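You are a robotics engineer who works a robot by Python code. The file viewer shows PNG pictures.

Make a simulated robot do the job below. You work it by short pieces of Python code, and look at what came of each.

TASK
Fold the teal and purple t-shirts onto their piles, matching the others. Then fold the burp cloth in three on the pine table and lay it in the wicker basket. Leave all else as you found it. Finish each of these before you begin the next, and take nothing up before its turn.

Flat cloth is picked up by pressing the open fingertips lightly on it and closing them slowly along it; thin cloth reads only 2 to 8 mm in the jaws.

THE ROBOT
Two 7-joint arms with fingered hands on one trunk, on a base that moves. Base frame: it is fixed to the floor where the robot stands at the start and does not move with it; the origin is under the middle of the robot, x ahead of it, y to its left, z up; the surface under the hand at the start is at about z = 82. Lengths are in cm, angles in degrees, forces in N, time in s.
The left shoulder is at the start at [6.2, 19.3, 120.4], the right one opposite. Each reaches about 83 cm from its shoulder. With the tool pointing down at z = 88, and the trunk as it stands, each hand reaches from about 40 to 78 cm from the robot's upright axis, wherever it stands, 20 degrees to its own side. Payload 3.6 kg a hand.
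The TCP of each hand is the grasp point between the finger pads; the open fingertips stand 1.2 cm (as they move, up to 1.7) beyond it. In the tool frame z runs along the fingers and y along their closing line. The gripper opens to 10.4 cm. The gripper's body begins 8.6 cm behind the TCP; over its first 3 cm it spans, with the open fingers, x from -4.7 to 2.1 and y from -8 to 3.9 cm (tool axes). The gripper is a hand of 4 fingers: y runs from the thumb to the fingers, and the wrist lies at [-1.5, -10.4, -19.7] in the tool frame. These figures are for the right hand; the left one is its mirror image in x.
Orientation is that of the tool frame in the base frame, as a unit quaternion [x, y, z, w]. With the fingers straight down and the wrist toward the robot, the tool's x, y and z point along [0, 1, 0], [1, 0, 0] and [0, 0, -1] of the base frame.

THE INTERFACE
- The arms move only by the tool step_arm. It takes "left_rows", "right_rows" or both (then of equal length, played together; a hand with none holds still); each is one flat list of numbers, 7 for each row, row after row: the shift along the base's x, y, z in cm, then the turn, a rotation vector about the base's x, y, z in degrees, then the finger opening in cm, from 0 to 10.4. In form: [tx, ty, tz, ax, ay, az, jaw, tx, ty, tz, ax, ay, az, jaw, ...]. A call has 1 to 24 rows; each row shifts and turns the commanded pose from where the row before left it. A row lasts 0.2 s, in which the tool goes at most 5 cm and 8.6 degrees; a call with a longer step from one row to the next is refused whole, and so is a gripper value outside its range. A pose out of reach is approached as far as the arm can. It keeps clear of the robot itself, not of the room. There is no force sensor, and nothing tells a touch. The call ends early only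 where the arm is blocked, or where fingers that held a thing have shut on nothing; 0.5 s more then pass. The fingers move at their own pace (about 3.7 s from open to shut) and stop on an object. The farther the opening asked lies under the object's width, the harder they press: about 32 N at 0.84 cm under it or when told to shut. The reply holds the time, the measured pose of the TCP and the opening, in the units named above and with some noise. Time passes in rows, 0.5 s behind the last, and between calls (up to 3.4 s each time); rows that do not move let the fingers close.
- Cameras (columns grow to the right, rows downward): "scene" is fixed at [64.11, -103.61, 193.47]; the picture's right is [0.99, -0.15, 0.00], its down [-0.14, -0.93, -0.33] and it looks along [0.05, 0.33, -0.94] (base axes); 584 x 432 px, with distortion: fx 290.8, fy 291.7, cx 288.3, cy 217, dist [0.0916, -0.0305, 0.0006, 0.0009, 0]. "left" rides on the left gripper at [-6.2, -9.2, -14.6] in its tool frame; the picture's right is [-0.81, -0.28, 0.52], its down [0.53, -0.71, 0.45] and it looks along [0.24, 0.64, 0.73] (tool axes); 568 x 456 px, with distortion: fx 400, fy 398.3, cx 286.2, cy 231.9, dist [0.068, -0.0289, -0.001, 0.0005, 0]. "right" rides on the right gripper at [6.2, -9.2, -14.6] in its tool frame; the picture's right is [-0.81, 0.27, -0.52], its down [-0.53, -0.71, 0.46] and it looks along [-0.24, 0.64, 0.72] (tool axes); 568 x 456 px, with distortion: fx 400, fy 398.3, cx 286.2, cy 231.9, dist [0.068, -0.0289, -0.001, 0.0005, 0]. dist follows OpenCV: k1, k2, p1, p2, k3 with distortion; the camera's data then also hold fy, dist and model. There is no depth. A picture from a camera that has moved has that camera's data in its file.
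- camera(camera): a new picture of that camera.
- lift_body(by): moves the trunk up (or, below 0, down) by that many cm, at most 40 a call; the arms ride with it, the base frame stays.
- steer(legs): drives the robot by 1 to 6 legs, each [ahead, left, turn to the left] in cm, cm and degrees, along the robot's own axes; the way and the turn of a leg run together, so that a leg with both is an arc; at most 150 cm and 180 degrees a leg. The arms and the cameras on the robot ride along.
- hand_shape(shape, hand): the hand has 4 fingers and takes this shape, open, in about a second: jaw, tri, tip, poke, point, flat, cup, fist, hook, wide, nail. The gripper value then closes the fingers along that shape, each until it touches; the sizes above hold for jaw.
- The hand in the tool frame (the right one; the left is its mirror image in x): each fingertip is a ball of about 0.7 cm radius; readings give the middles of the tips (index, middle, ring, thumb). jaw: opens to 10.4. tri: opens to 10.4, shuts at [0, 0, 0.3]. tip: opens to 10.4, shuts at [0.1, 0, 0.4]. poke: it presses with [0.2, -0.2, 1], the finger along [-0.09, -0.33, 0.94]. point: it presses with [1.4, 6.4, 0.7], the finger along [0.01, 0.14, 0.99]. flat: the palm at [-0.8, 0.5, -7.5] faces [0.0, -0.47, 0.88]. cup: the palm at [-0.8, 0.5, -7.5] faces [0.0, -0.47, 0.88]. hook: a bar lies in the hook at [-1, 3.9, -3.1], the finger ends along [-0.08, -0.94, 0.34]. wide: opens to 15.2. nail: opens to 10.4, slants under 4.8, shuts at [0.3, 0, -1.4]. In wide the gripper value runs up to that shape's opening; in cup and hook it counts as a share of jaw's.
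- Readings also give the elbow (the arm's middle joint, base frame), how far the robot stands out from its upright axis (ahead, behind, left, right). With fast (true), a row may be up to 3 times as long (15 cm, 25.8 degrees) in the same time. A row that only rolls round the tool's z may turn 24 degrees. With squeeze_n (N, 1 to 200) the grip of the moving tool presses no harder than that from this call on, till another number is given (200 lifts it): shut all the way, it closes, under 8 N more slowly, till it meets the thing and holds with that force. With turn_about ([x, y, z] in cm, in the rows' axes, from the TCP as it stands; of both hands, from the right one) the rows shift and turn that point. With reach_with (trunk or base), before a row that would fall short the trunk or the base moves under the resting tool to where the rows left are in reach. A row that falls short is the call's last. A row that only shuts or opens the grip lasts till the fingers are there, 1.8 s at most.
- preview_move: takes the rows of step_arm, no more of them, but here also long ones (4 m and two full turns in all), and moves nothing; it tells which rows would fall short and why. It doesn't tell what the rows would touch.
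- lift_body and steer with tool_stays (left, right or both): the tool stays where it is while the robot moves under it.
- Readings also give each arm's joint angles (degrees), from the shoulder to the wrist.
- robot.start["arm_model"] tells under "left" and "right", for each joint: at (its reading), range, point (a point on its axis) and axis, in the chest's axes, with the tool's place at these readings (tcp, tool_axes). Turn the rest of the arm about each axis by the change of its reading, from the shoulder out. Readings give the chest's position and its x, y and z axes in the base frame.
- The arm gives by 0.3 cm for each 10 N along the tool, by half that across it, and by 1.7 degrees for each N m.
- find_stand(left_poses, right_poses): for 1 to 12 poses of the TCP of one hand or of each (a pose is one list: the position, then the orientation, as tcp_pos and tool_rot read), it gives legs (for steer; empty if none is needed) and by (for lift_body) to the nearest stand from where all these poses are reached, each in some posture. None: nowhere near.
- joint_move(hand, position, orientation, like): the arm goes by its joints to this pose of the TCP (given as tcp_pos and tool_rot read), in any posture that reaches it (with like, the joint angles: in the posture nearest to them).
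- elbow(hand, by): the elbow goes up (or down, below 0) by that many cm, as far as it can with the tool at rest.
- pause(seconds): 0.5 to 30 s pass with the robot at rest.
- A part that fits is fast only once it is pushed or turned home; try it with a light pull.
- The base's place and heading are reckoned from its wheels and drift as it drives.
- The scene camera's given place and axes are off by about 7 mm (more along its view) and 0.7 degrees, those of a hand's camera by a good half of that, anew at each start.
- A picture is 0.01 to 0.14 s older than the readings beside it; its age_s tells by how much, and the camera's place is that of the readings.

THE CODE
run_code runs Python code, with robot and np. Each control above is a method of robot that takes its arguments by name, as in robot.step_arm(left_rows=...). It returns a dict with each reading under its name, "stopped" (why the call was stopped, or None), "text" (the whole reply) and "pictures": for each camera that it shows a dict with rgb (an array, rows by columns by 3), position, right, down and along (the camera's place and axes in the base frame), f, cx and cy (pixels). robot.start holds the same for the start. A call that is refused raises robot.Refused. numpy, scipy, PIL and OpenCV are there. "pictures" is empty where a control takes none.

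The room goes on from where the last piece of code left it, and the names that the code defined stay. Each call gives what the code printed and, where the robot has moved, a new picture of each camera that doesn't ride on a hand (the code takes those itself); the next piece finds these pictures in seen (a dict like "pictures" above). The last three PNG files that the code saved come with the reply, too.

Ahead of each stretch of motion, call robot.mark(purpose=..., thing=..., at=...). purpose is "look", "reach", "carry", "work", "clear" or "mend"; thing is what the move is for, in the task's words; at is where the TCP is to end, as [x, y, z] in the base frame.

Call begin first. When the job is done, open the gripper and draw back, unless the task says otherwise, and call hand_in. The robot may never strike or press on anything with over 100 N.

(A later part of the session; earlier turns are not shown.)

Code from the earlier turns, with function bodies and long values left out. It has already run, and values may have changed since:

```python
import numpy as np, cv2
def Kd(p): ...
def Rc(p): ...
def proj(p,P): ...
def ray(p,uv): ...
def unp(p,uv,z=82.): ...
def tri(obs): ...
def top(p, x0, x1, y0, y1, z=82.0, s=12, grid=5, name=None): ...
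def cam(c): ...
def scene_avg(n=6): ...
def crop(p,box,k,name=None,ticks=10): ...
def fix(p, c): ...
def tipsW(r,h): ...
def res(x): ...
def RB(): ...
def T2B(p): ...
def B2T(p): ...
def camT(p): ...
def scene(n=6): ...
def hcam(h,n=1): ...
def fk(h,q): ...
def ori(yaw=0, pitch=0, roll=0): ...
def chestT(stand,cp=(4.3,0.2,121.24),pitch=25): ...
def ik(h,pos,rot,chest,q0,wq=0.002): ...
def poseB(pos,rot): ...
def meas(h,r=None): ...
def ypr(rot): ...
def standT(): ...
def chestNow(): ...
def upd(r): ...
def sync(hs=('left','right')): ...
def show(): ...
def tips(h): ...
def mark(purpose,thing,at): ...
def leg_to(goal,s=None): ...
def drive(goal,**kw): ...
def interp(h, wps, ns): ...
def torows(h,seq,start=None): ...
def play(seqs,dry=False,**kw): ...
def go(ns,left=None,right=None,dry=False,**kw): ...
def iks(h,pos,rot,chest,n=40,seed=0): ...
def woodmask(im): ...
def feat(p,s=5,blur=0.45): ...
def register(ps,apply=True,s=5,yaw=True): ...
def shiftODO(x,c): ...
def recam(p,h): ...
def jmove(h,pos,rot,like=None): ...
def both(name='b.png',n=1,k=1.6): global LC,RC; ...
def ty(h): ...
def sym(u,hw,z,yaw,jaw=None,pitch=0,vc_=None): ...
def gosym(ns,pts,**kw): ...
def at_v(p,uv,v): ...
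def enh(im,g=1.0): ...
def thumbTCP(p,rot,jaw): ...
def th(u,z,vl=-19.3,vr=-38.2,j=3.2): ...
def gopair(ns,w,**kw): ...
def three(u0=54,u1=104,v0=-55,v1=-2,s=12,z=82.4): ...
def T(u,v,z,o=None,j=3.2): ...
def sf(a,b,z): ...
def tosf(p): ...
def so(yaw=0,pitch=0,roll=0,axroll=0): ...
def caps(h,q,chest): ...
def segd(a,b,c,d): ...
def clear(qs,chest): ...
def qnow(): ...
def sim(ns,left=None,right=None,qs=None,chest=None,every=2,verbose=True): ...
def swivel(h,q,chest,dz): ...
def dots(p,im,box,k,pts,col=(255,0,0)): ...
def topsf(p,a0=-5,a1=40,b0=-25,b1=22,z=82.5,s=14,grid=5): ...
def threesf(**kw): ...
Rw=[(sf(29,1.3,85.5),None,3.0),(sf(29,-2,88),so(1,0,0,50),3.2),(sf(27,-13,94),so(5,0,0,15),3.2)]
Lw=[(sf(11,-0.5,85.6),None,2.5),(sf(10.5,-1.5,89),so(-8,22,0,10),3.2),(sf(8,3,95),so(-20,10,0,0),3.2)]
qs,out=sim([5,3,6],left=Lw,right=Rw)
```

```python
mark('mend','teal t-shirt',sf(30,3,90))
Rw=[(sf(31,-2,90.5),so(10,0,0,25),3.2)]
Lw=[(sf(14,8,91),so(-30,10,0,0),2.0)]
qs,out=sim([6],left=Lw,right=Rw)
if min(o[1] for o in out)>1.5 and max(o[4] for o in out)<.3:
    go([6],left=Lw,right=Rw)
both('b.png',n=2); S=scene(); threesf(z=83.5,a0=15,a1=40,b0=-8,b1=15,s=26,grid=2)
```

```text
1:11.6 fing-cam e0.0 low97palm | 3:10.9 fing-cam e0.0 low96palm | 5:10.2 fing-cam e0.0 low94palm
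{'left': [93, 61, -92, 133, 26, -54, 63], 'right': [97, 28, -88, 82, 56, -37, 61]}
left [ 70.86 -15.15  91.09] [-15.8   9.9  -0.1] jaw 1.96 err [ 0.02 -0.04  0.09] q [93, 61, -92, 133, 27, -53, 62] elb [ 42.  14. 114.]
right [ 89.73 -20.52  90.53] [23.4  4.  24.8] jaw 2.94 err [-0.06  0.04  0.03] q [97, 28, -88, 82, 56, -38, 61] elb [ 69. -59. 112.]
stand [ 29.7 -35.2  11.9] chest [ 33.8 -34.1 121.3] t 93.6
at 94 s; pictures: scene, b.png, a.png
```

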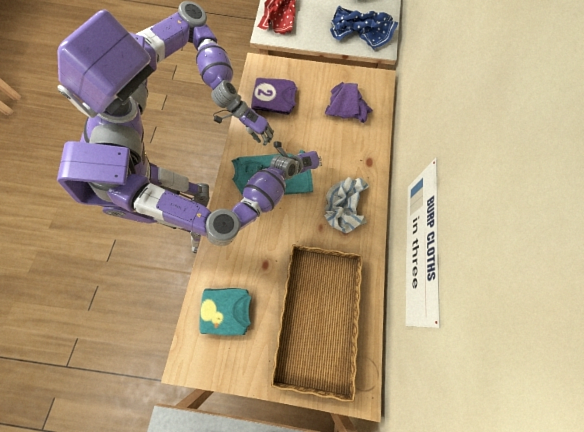

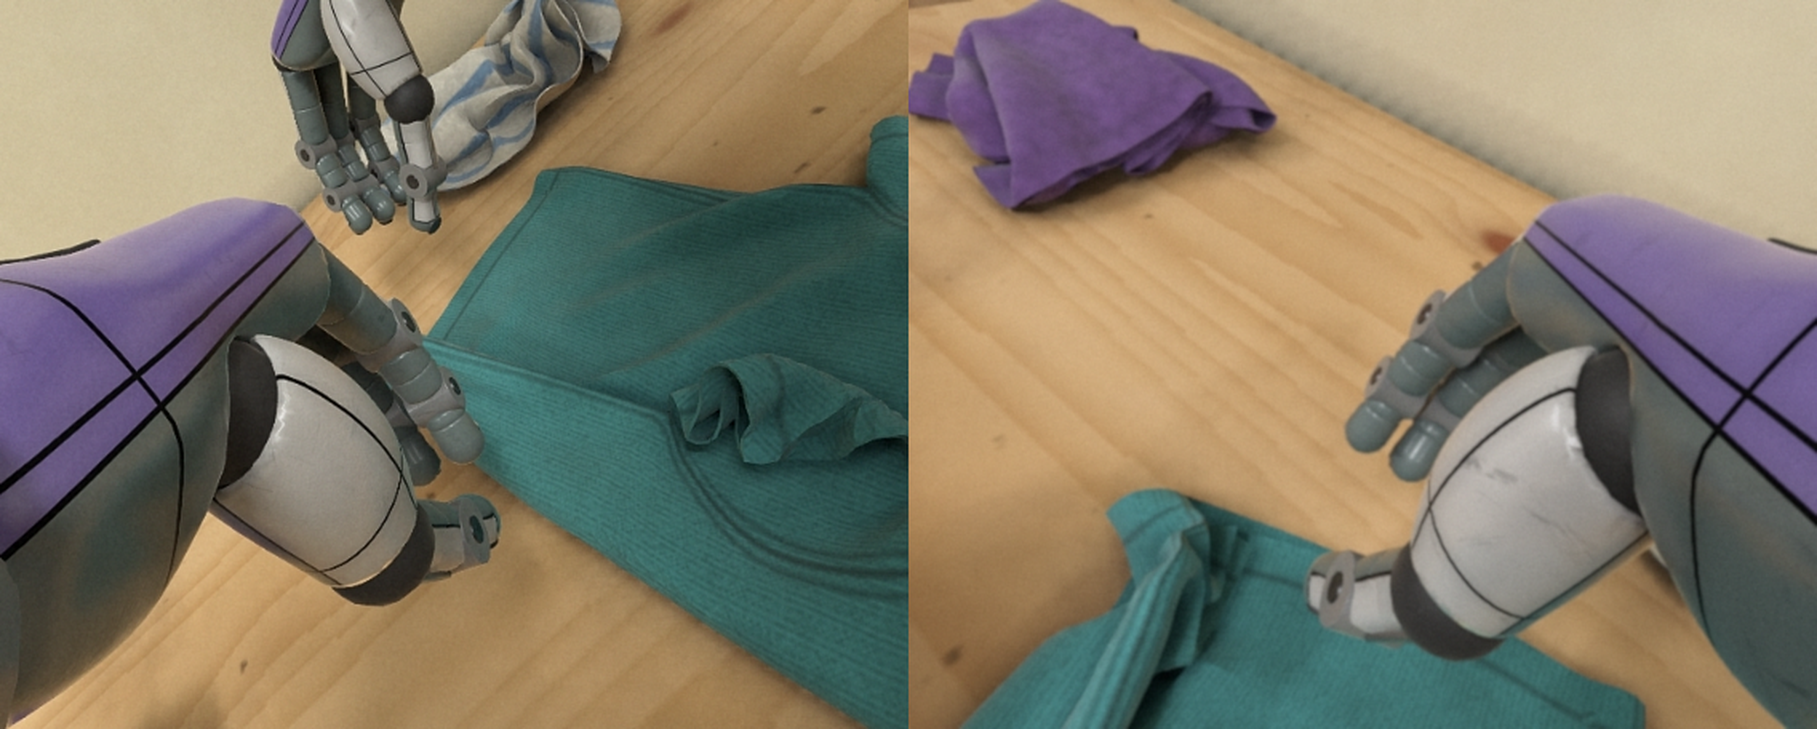

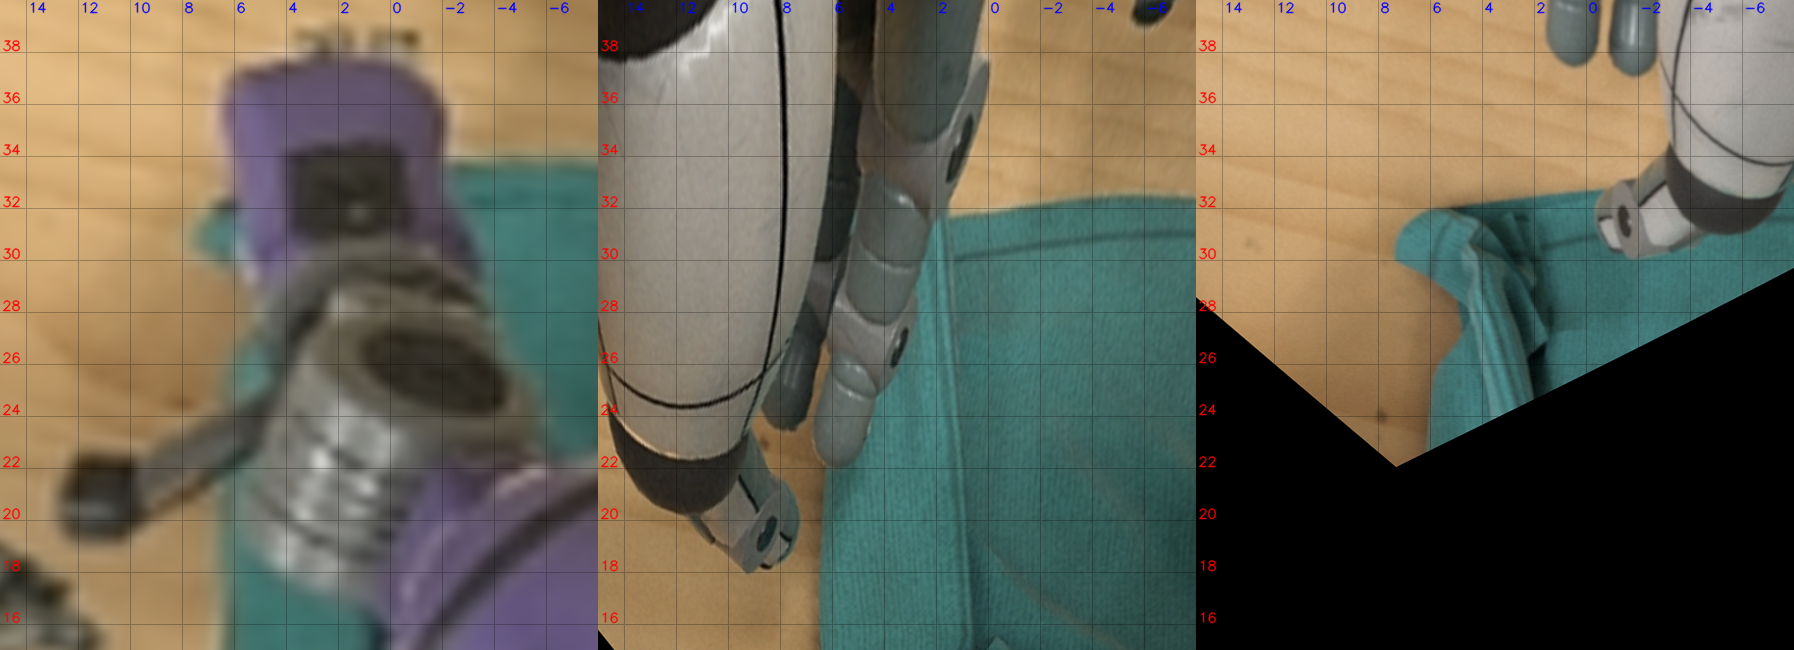

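```python
def fingTCP(p,rot,jaw,h): 
    sg=1 if h=='right' else -1
    return np.array(p,float)-rot.apply([-1.1*sg,jaw/2+0.68,0.4])
oR=so(60,0,0,8); j=3.2
def F(a,b,z,o=None,j=3.2,h='right'):
    o=o or oR; return (fingTCP(sf(a,b,z),o,j,h),o,j)
oL=so(-40,30)
Rw=[F(30.3,9.6,87.5),F(30.3,9.6,83.6),F(30.6,4,83.8),F(31,-1,83.7),F(31,-3,86)]
Lw=[(sf(19,5,86),oL,0.8),(sf(19.5,4.3,83.4),oL,0.8),(None,),(None,),(None,)]
ns=[8,3,5,4,2]
qs,out=sim(ns,left=Lw,right=Rw)
r=go(ns,left=Lw,right=Rw,dry=True)
```

```text
1:6.7 fing-cam e0.0 low95palm | 3:4.0 fing-thumb e0.0 low93palm | 5:2.3 fing-thumb e0.0 low91palm | 7:2.0 fing-thumb e0.0 low90palm | 9:1.3 fing-thumb e0.0 low87palm | 11:1.2 fing-thumb e0.0 low87palm | 13:1.6 fing-thumb e0.0 low87palm | 15:2.9 fing-thumb e0.0 low87palm | 17:4.5 fing-thumb e0.0 low87palm | 19:5.9 fing-fing e0.0 low87palm | 21:7.2 fing-fing e0.0 low87palm
{'left': [66, 53, -78, 110, -15, -22, 75], 'right': [93, 26, -81, 67, 98, -43, -33]}
left rows 22 max step 1.14 2.8
right rows 22 max step 2.19 6.6
every row is in reach
left fingertips at the last pose, as now bent (base frame): [[69.7, -39.8, 83.9], [71.0, -38.7, 83.9], [72.0, -37.4, 84.3], [68.2, -37.6, 82.5]]
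right fingertips at the last pose, as now bent (base frame): [[78.8, -45.1, 86.1], [80.2, -46.0, 86.0], [81.6, -46.9, 86.3], [76.8, -49.4, 85.6]]
at 94 s; pictures: scene
```

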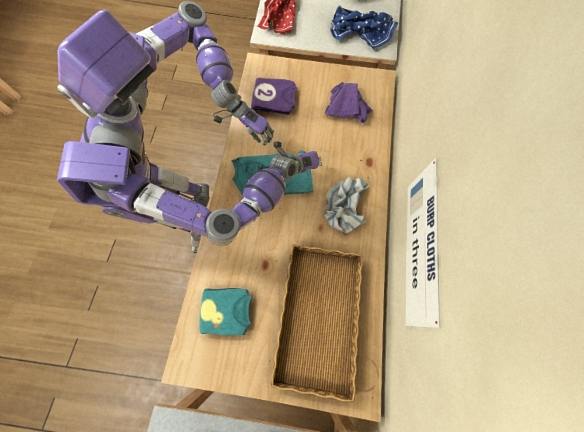

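```python
Lw=[(sf(18,5,86.3),oL,0.8),(sf(18.5,4.0,83.85),oL,0.8),(None,),(None,),(None,)]
mark('mend','teal t-shirt',Rw[3][0])
go(ns,left=Lw,right=Rw)
both('b.png',n=2); S=scene(); threesf(z=83,a0=15,a1=40,b0=-8,b1=15,s=26,grid=2)
```

```text
left [ 76.2  -17.88  84.01] [-25.6  30.   -0.2] jaw 0.85 err [ 0.01 -0.02  0.16] q [66, 54, -80, 113, -16, -24, 76] elb [ 40.  11. 105.]
right [ 88.37 -23.46  86.2 ] [74.4  7.1  4.1] jaw 3.15 err [-0.01  0.01  0.  ] q [95, 26, -85, 67, 102, -41, -34] elb [ 69. -58. 110.]
stand [ 29.7 -35.2  11.9] chest [ 33.7 -34.1 121.3] t 98.5
at 99 s; pictures: scene, b.png, a.png
```

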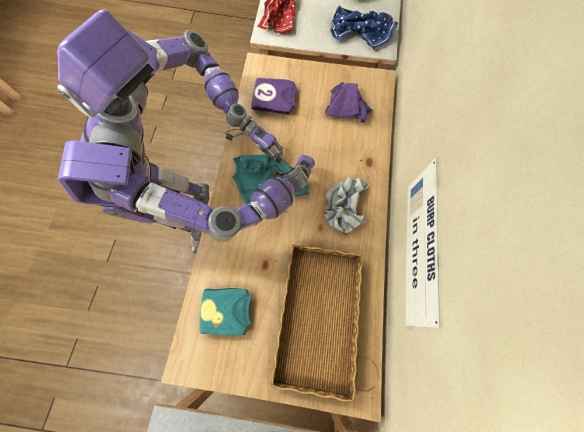

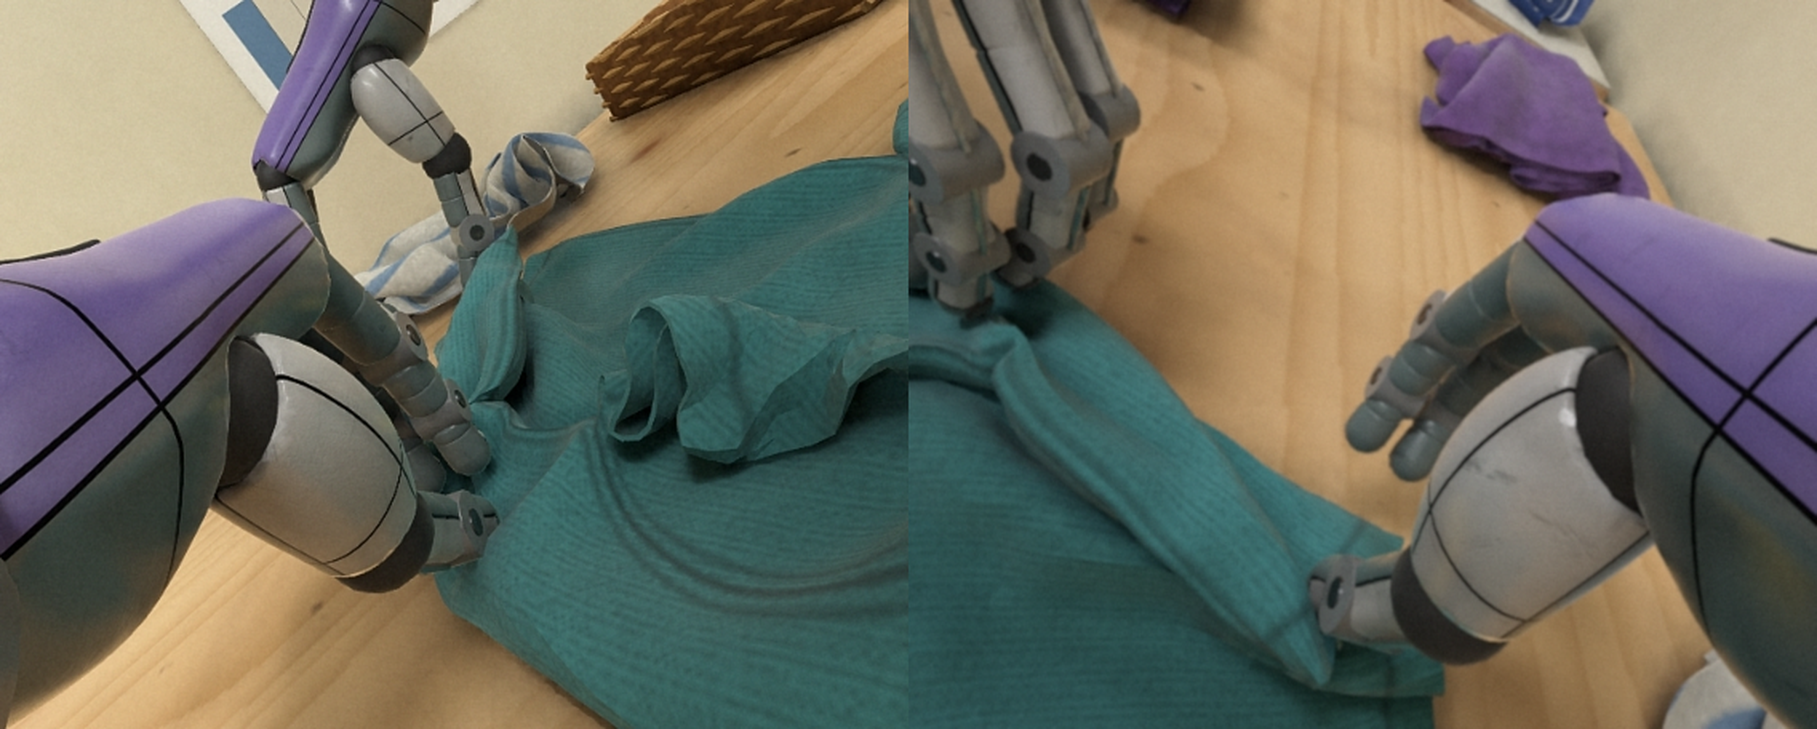

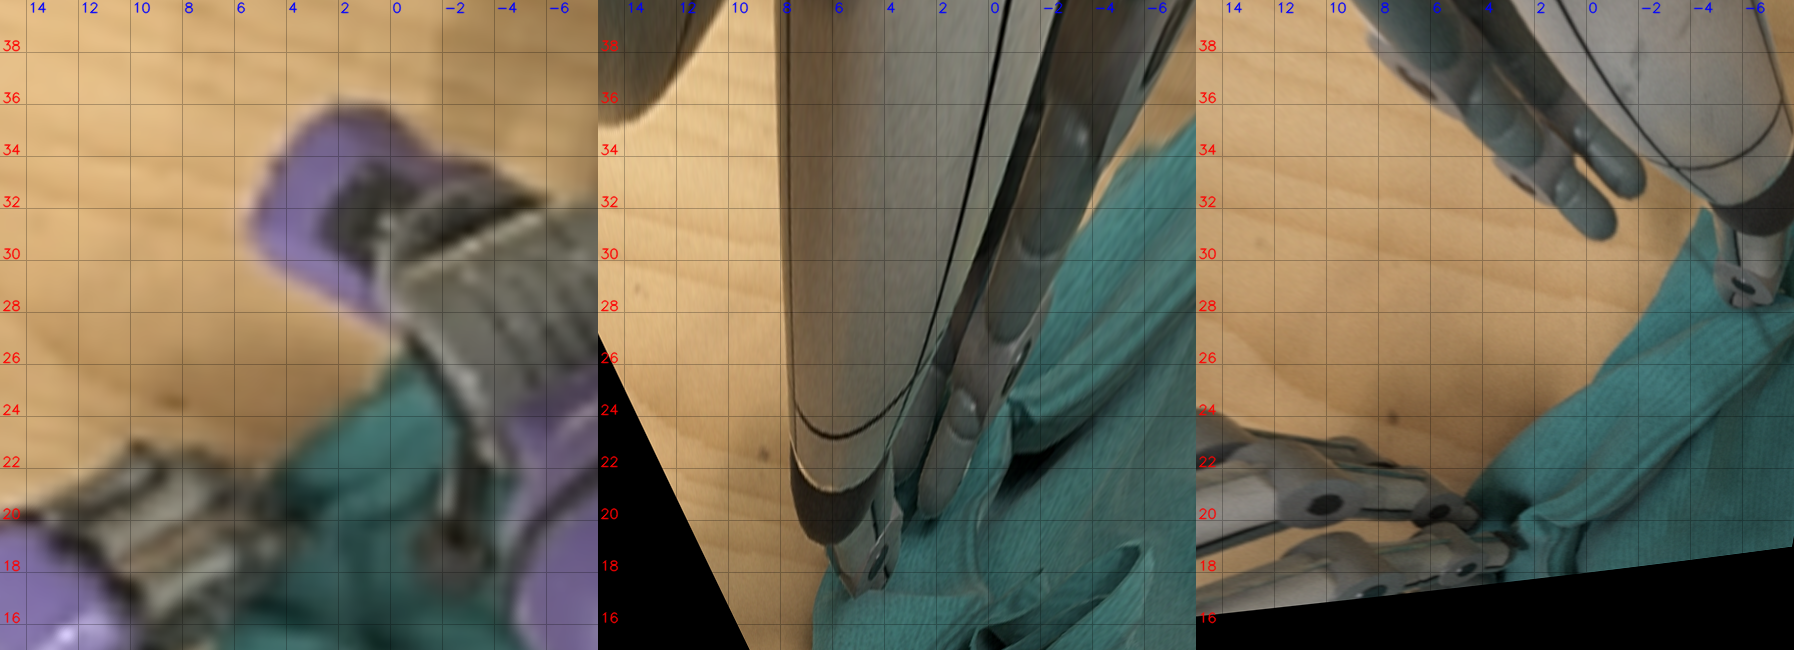

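```python
Rw=[(sf(29.5,-6.5,89.5),so(50,0,0,8)),(sf(27,-20,94),so(25,0,0,5))]
mark('look','teal t-shirt',Rw[-1][0])
go([2,5],right=Rw)
both('b.png',n=2); S=scene(); threesf(z=82.8)
```

```text
left [ 76.21 -17.92  84.02] [-25.6  30.1  -0.1] jaw 0.88 err [ 0.01 -0.07  0.17] q [66, 54, -80, 113, -16, -24, 76] elb [ 41.  11. 105.]
right [ 90.31 -38.97  94.01] [39.4  1.9  4.8] jaw 3.09 err [-0.09  0.03  0.01] q [107, 52, -92, 94, 76, -44, 22] elb [ 65. -70. 118.]
stand [ 29.7 -35.2  11.9] chest [ 33.7 -34.1 121.3] t 100.5
at 100 s; pictures: scene, b.png, a.png
```

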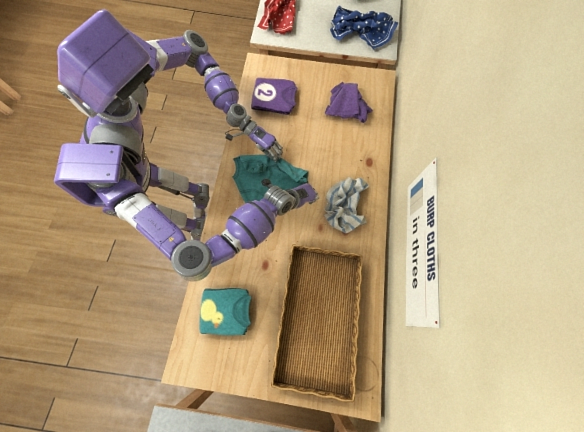

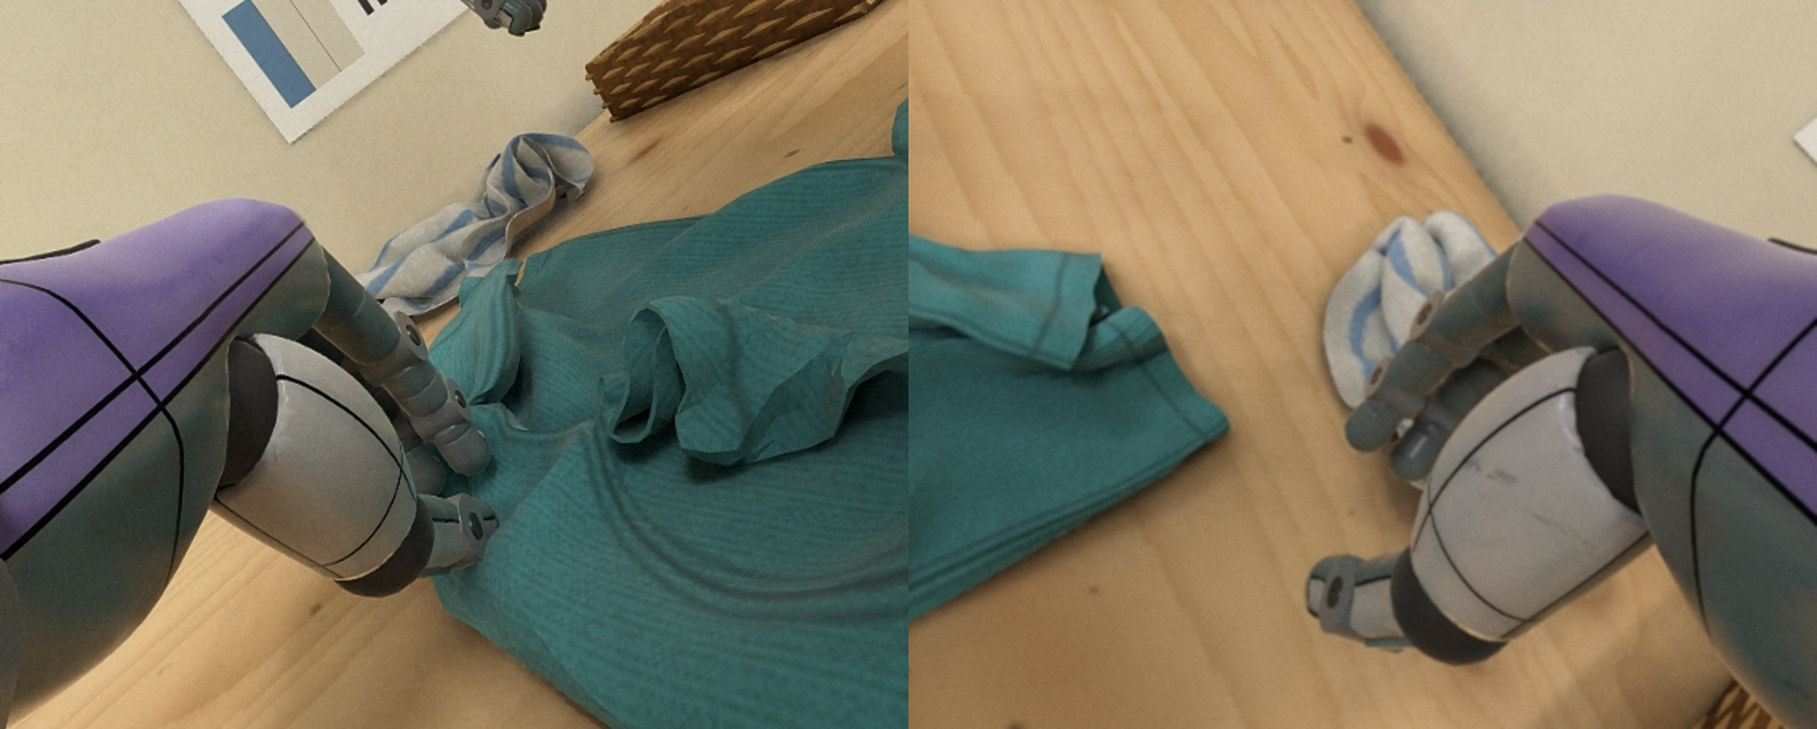

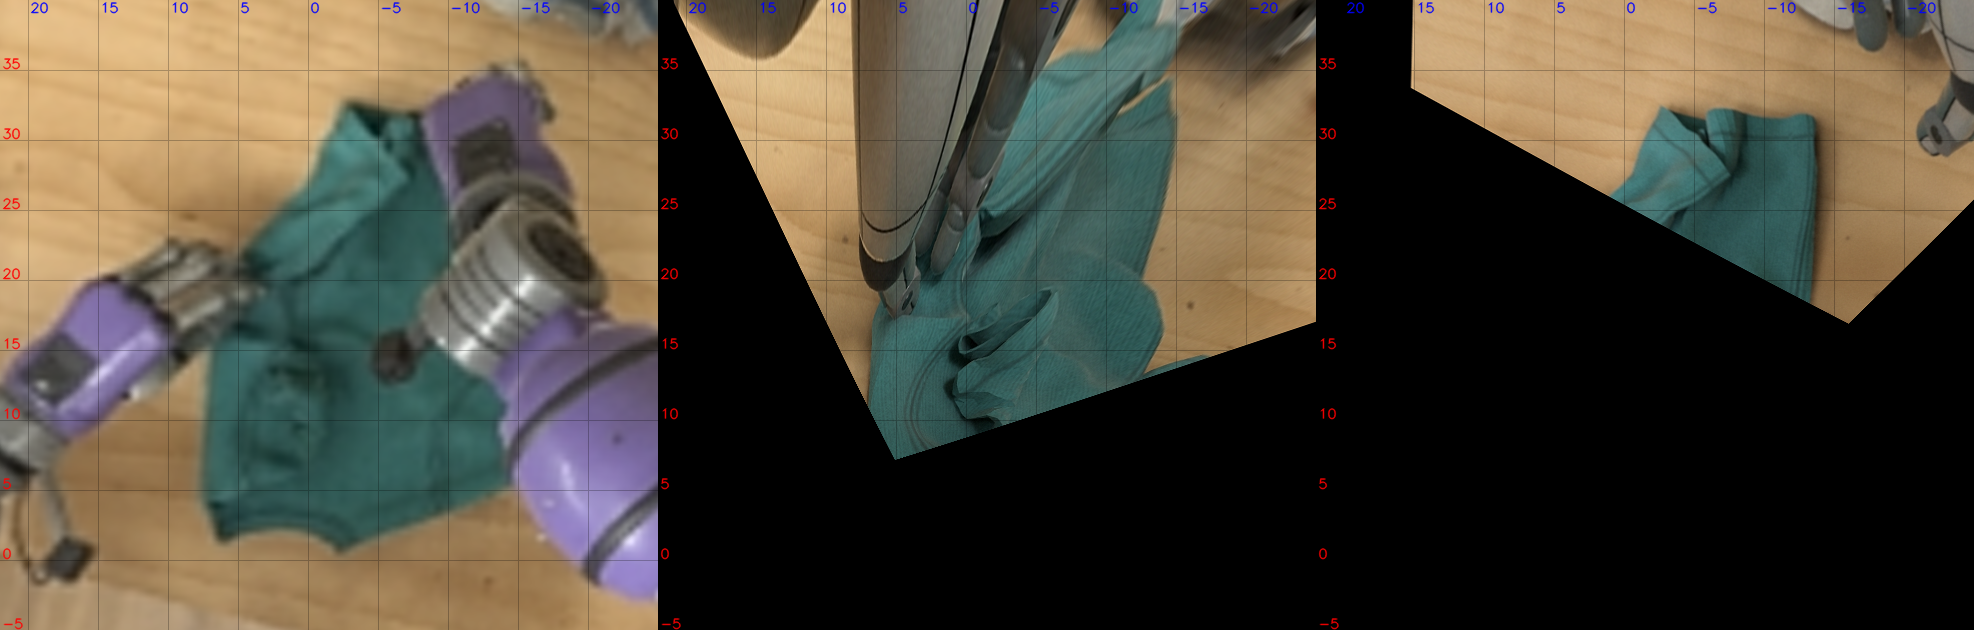

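```python
oL=so(-55,25); oR=so(55,25)
def TH(a,b,z,o,j=1.2): return (thumbTCP(sf(a,b,z),o,j),o,j)
Lw=[(sf(19.5,4.5,87.5),so(-42,29),1.2),TH(29.3,-2.8,86.5,oL),TH(29.5,-2.9,83.05,oL)]
Rw=[(sf(28,-18,92),so(35,8)),TH(29.5,-12.4,86.5,oR),TH(29.5,-12.3,82.85,oR)]
ns=[2,6,4]
qs,out=sim(ns,left=Lw,right=Rw)
if min(o[1] for o in out)>0.3 and max(o[4] for o in out)<.3:
    mark('mend','teal t-shirt',Lw[-1][0])
    go(ns,left=Lw,right=Rw)
    both('b.png',n=2); S=scene(); threesf(z=82.8)
```

```text
1:18.9 fing-fing e0.0 low91palm | 3:13.1 fing-fing e0.0 low91palm | 5:5.5 fing-fing e0.0 low91palm | 7:1.6 fing-fing e0.0 low91palm | 9:1.5 fing-fing e0.0 low90palm | 11:1.4 fing-fing e0.0 low88palm
{'left': [99, 30, -108, 75, 11, 2, 69], 'right': [75, 36, -66, 69, 115, -31, -63]}
left [ 89.28 -22.46  84.05] [-40.6  24.9  -0.1] jaw 1.2 err [-0.04 -0.01  0.17] q [100, 30, -109, 76, 17, 2, 64] elb [ 56.   4. 112.]
right [ 91.21 -29.92  83.85] [69.4 24.9  0.3] jaw 1.35 err [-0.04  0.06  0.17] q [78, 36, -69, 70, 118, -30, -64] elb [ 64. -64. 105.]
stand [ 29.7 -35.2  11.9] chest [ 33.7 -34.1 121.3] t 103.3
at 104 s; pictures: scene, b.png, a.png
```

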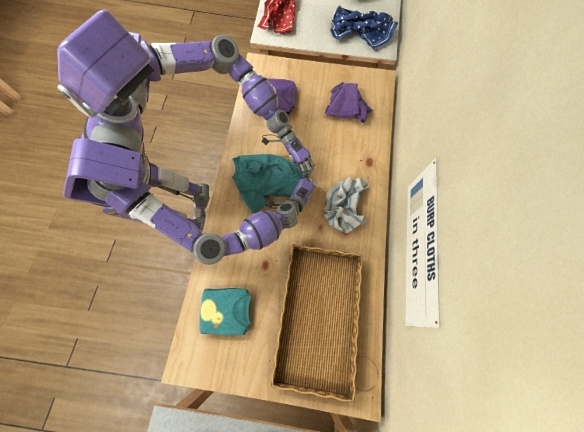

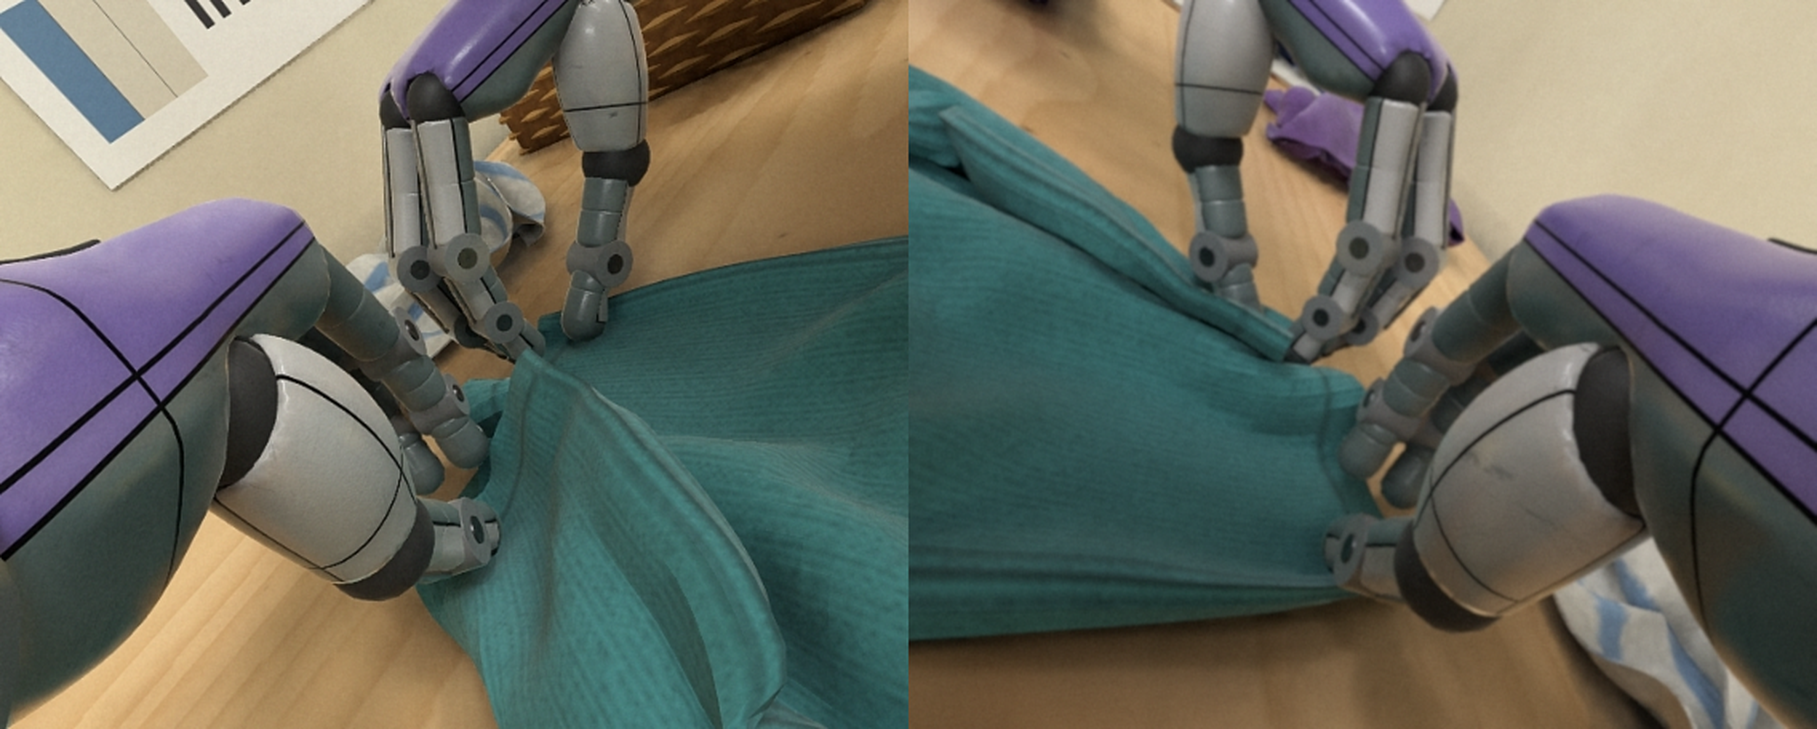

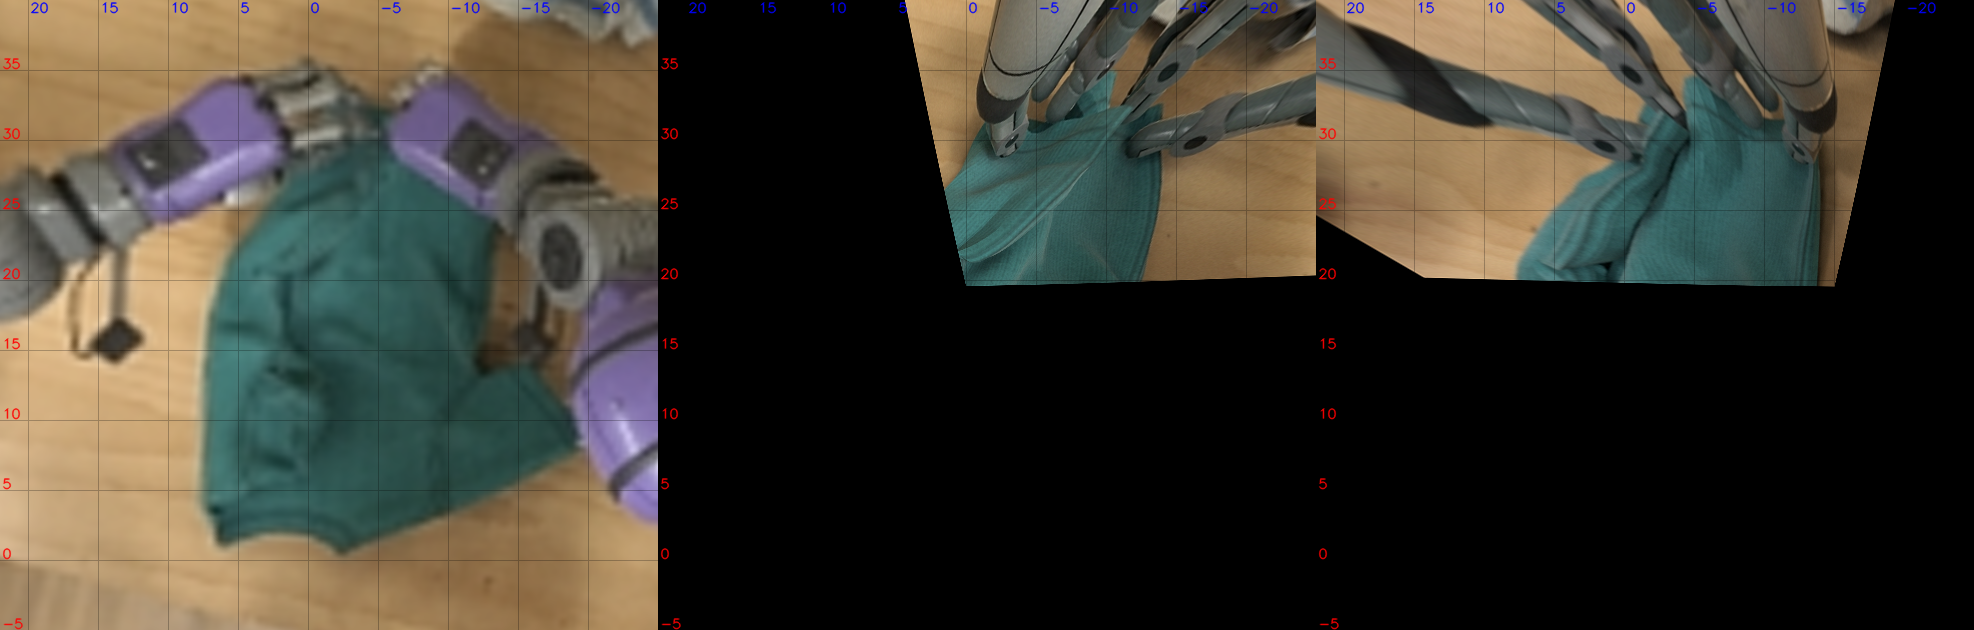

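```python
Lw=[TH(31,1.5,83.05,so(-45,25)),TH(31.7,5.3,83.05,so(-35,25))]
Rw=[TH(30.5,-12,82.85,oR),TH(31.5,-11.4,82.85,so(55,25))]
go([6,6],left=Lw,right=Rw)
both('b.png',n=2); S=scene(); threesf(z=82.8)
```

```text
left [ 89.57 -13.69  83.95] [-20.7  24.7  -0.2] jaw 1.17 err [-0.01 -0.02  0.07] q [88, 40, -92, 84, 13, -15, 64] elb [ 50.   7. 109.]
right [ 92.93 -28.56  83.91] [69.3 24.9  0.3] jaw 1.36 err [-0.04  0.06  0.23] q [79, 32, -68, 63, 118, -32, -66] elb [ 65. -62. 105.]
stand [ 29.7 -35.2  11.9] chest [ 33.7 -34.1 121.2] t 106.4
at 106 s; pictures: scene, b.png, a.png
```

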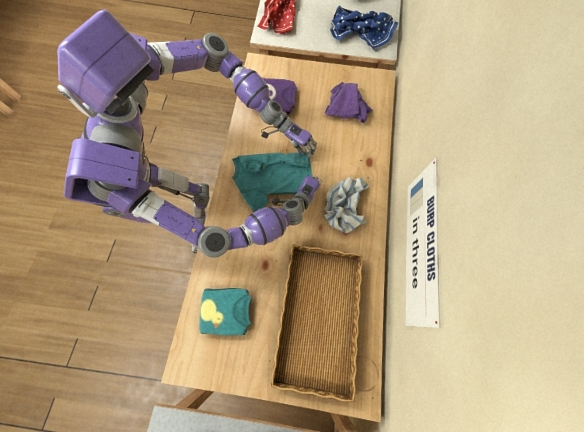

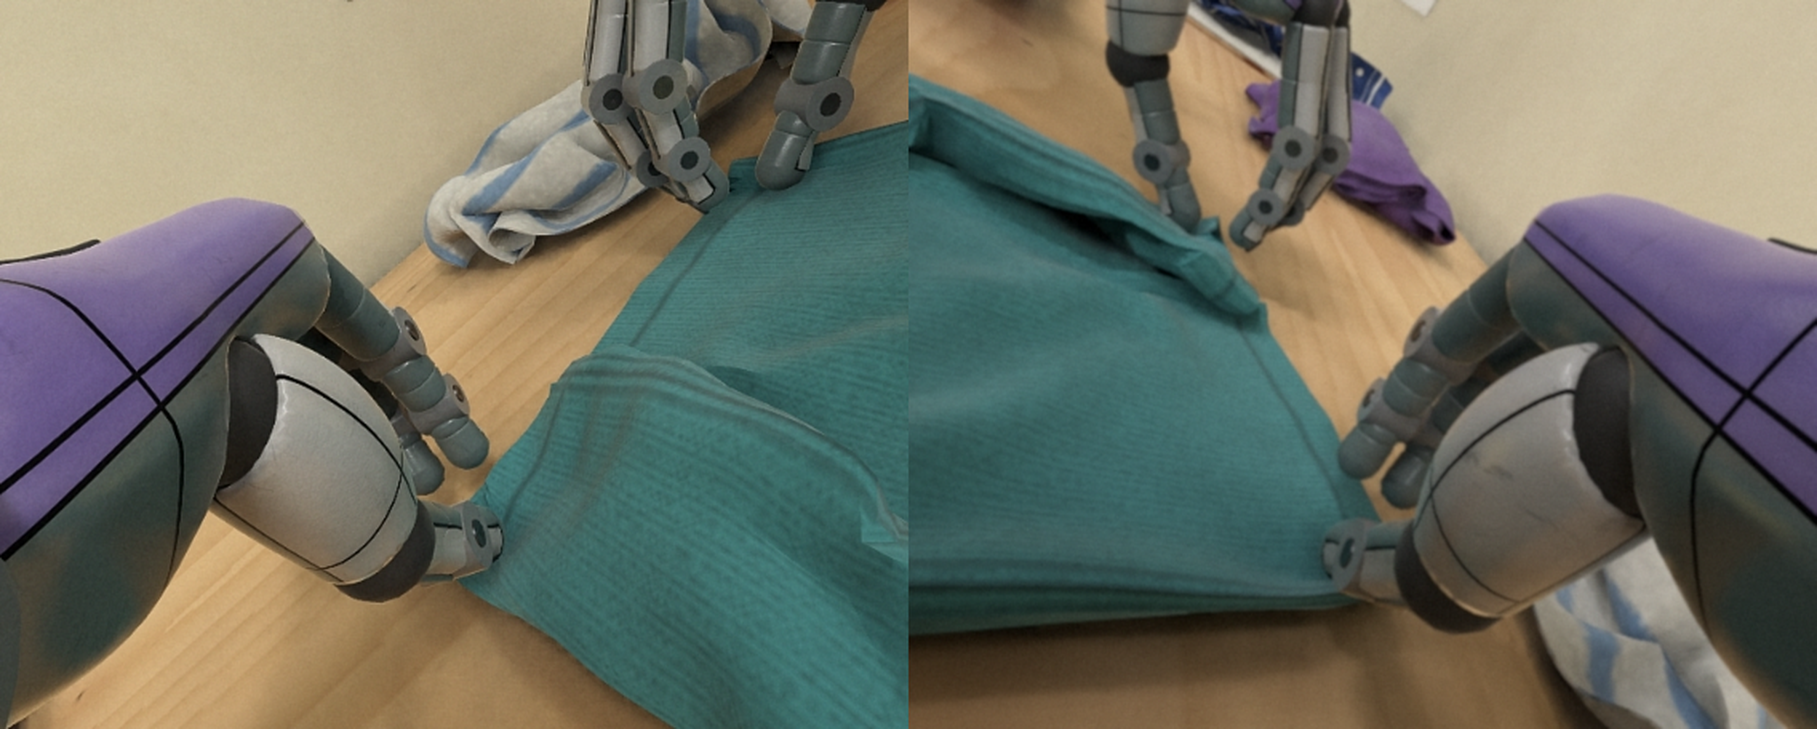

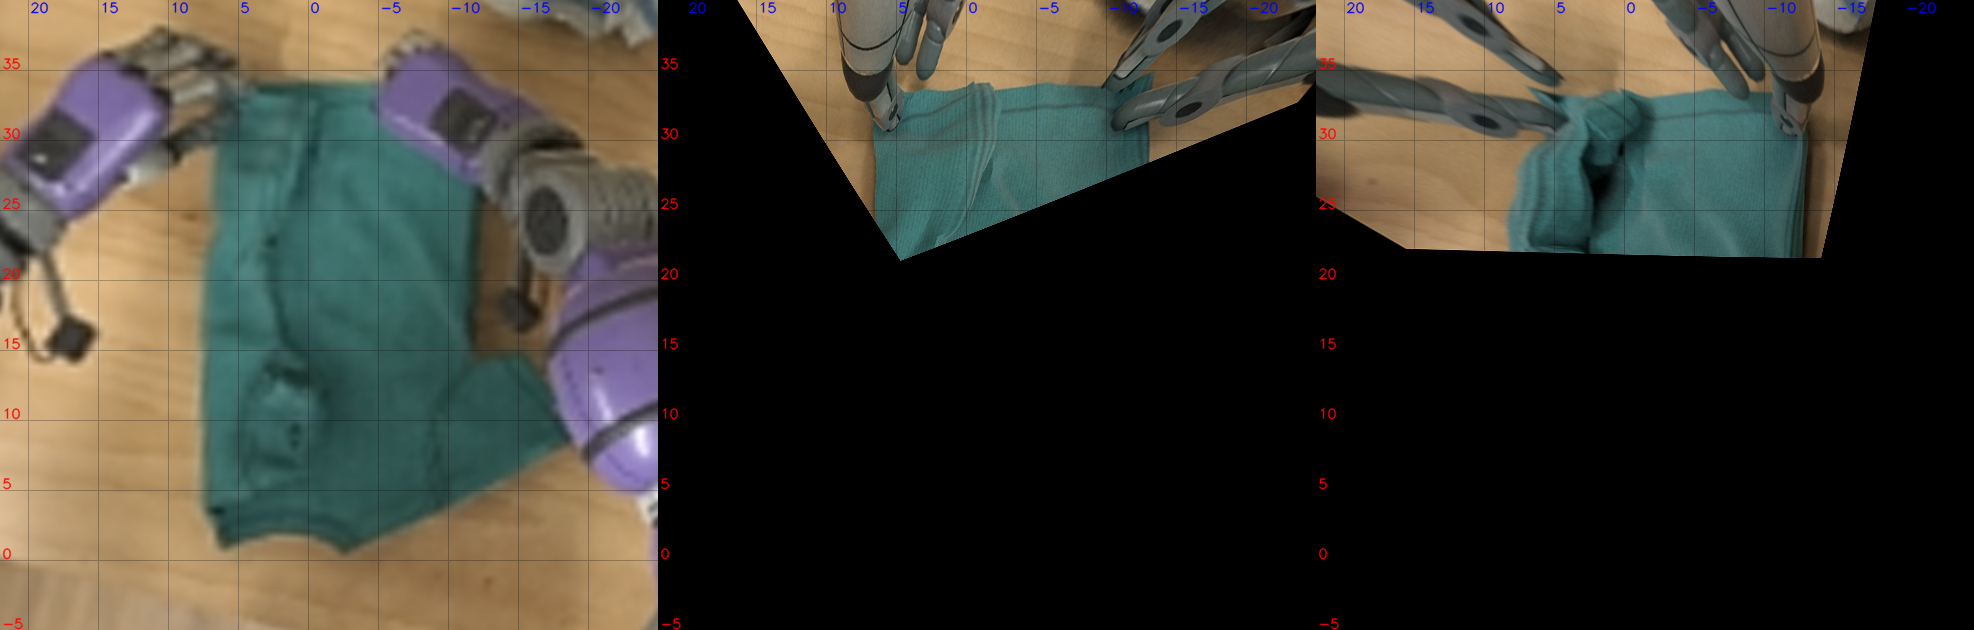

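```python
Lw=[(sf(32,5,88),so(-35,22),1.0),(sf(21,6,91),so(-55,10),0.6),(sf(10,5.5,88.5),so(-75,3),0.5)]
Rw=[(sf(32,-11,88),so(52,22),1.5),(sf(22,-17,91),so(42,8),3),(sf(10.5,-19,89),so(35,0),3.2)]
ns=[2,4,5]
qs,out=sim(ns,left=Lw,right=Rw)
if min(o[1] for o in out)>0.3 and max(o[4] for o in out)<.3:
    mark('reach','teal t-shirt',Lw[-1][0])
    go(ns,left=Lw,right=Rw)
    both('b.png',n=2); S=scene(); threesf(z=82.8)
```

```text
0:9.7 fing-fing e0.0 low90palm | 2:11.0 fing-fing e0.0 low94palm | 4:14.9 fing-fing e0.0 low96palm | 6:16.8 fing-fing e0.0 low96palm | 8:17.5 fing-fing e0.0 low96palm | 10:16.6 fing-fing e0.0 low94palm
{'left': [138, 41, -147, 120, 83, -6, 2], 'right': [86, 68, -82, 129, 51, -48, 32]}
left [ 67.61 -18.51  88.55] [-61.    2.7  -0.2] jaw 0.6 err [0.02 0.01 0.05] q [137, 42, -145, 120, 88, -8, -4] elb [ 50.   9. 127.]
right [ 74.1  -42.1   89.06] [49.5 -0.1 -0.1] jaw 3.13 err [-0.07  0.03  0.06] q [102, 68, -100, 129, 50, -44, 37] elb [ 59. -77. 117.]
stand [ 29.7 -35.2  11.9] chest [ 33.7 -34.1 121.3] t 109.1
at 109 s; pictures: scene, b.png, a.png
```

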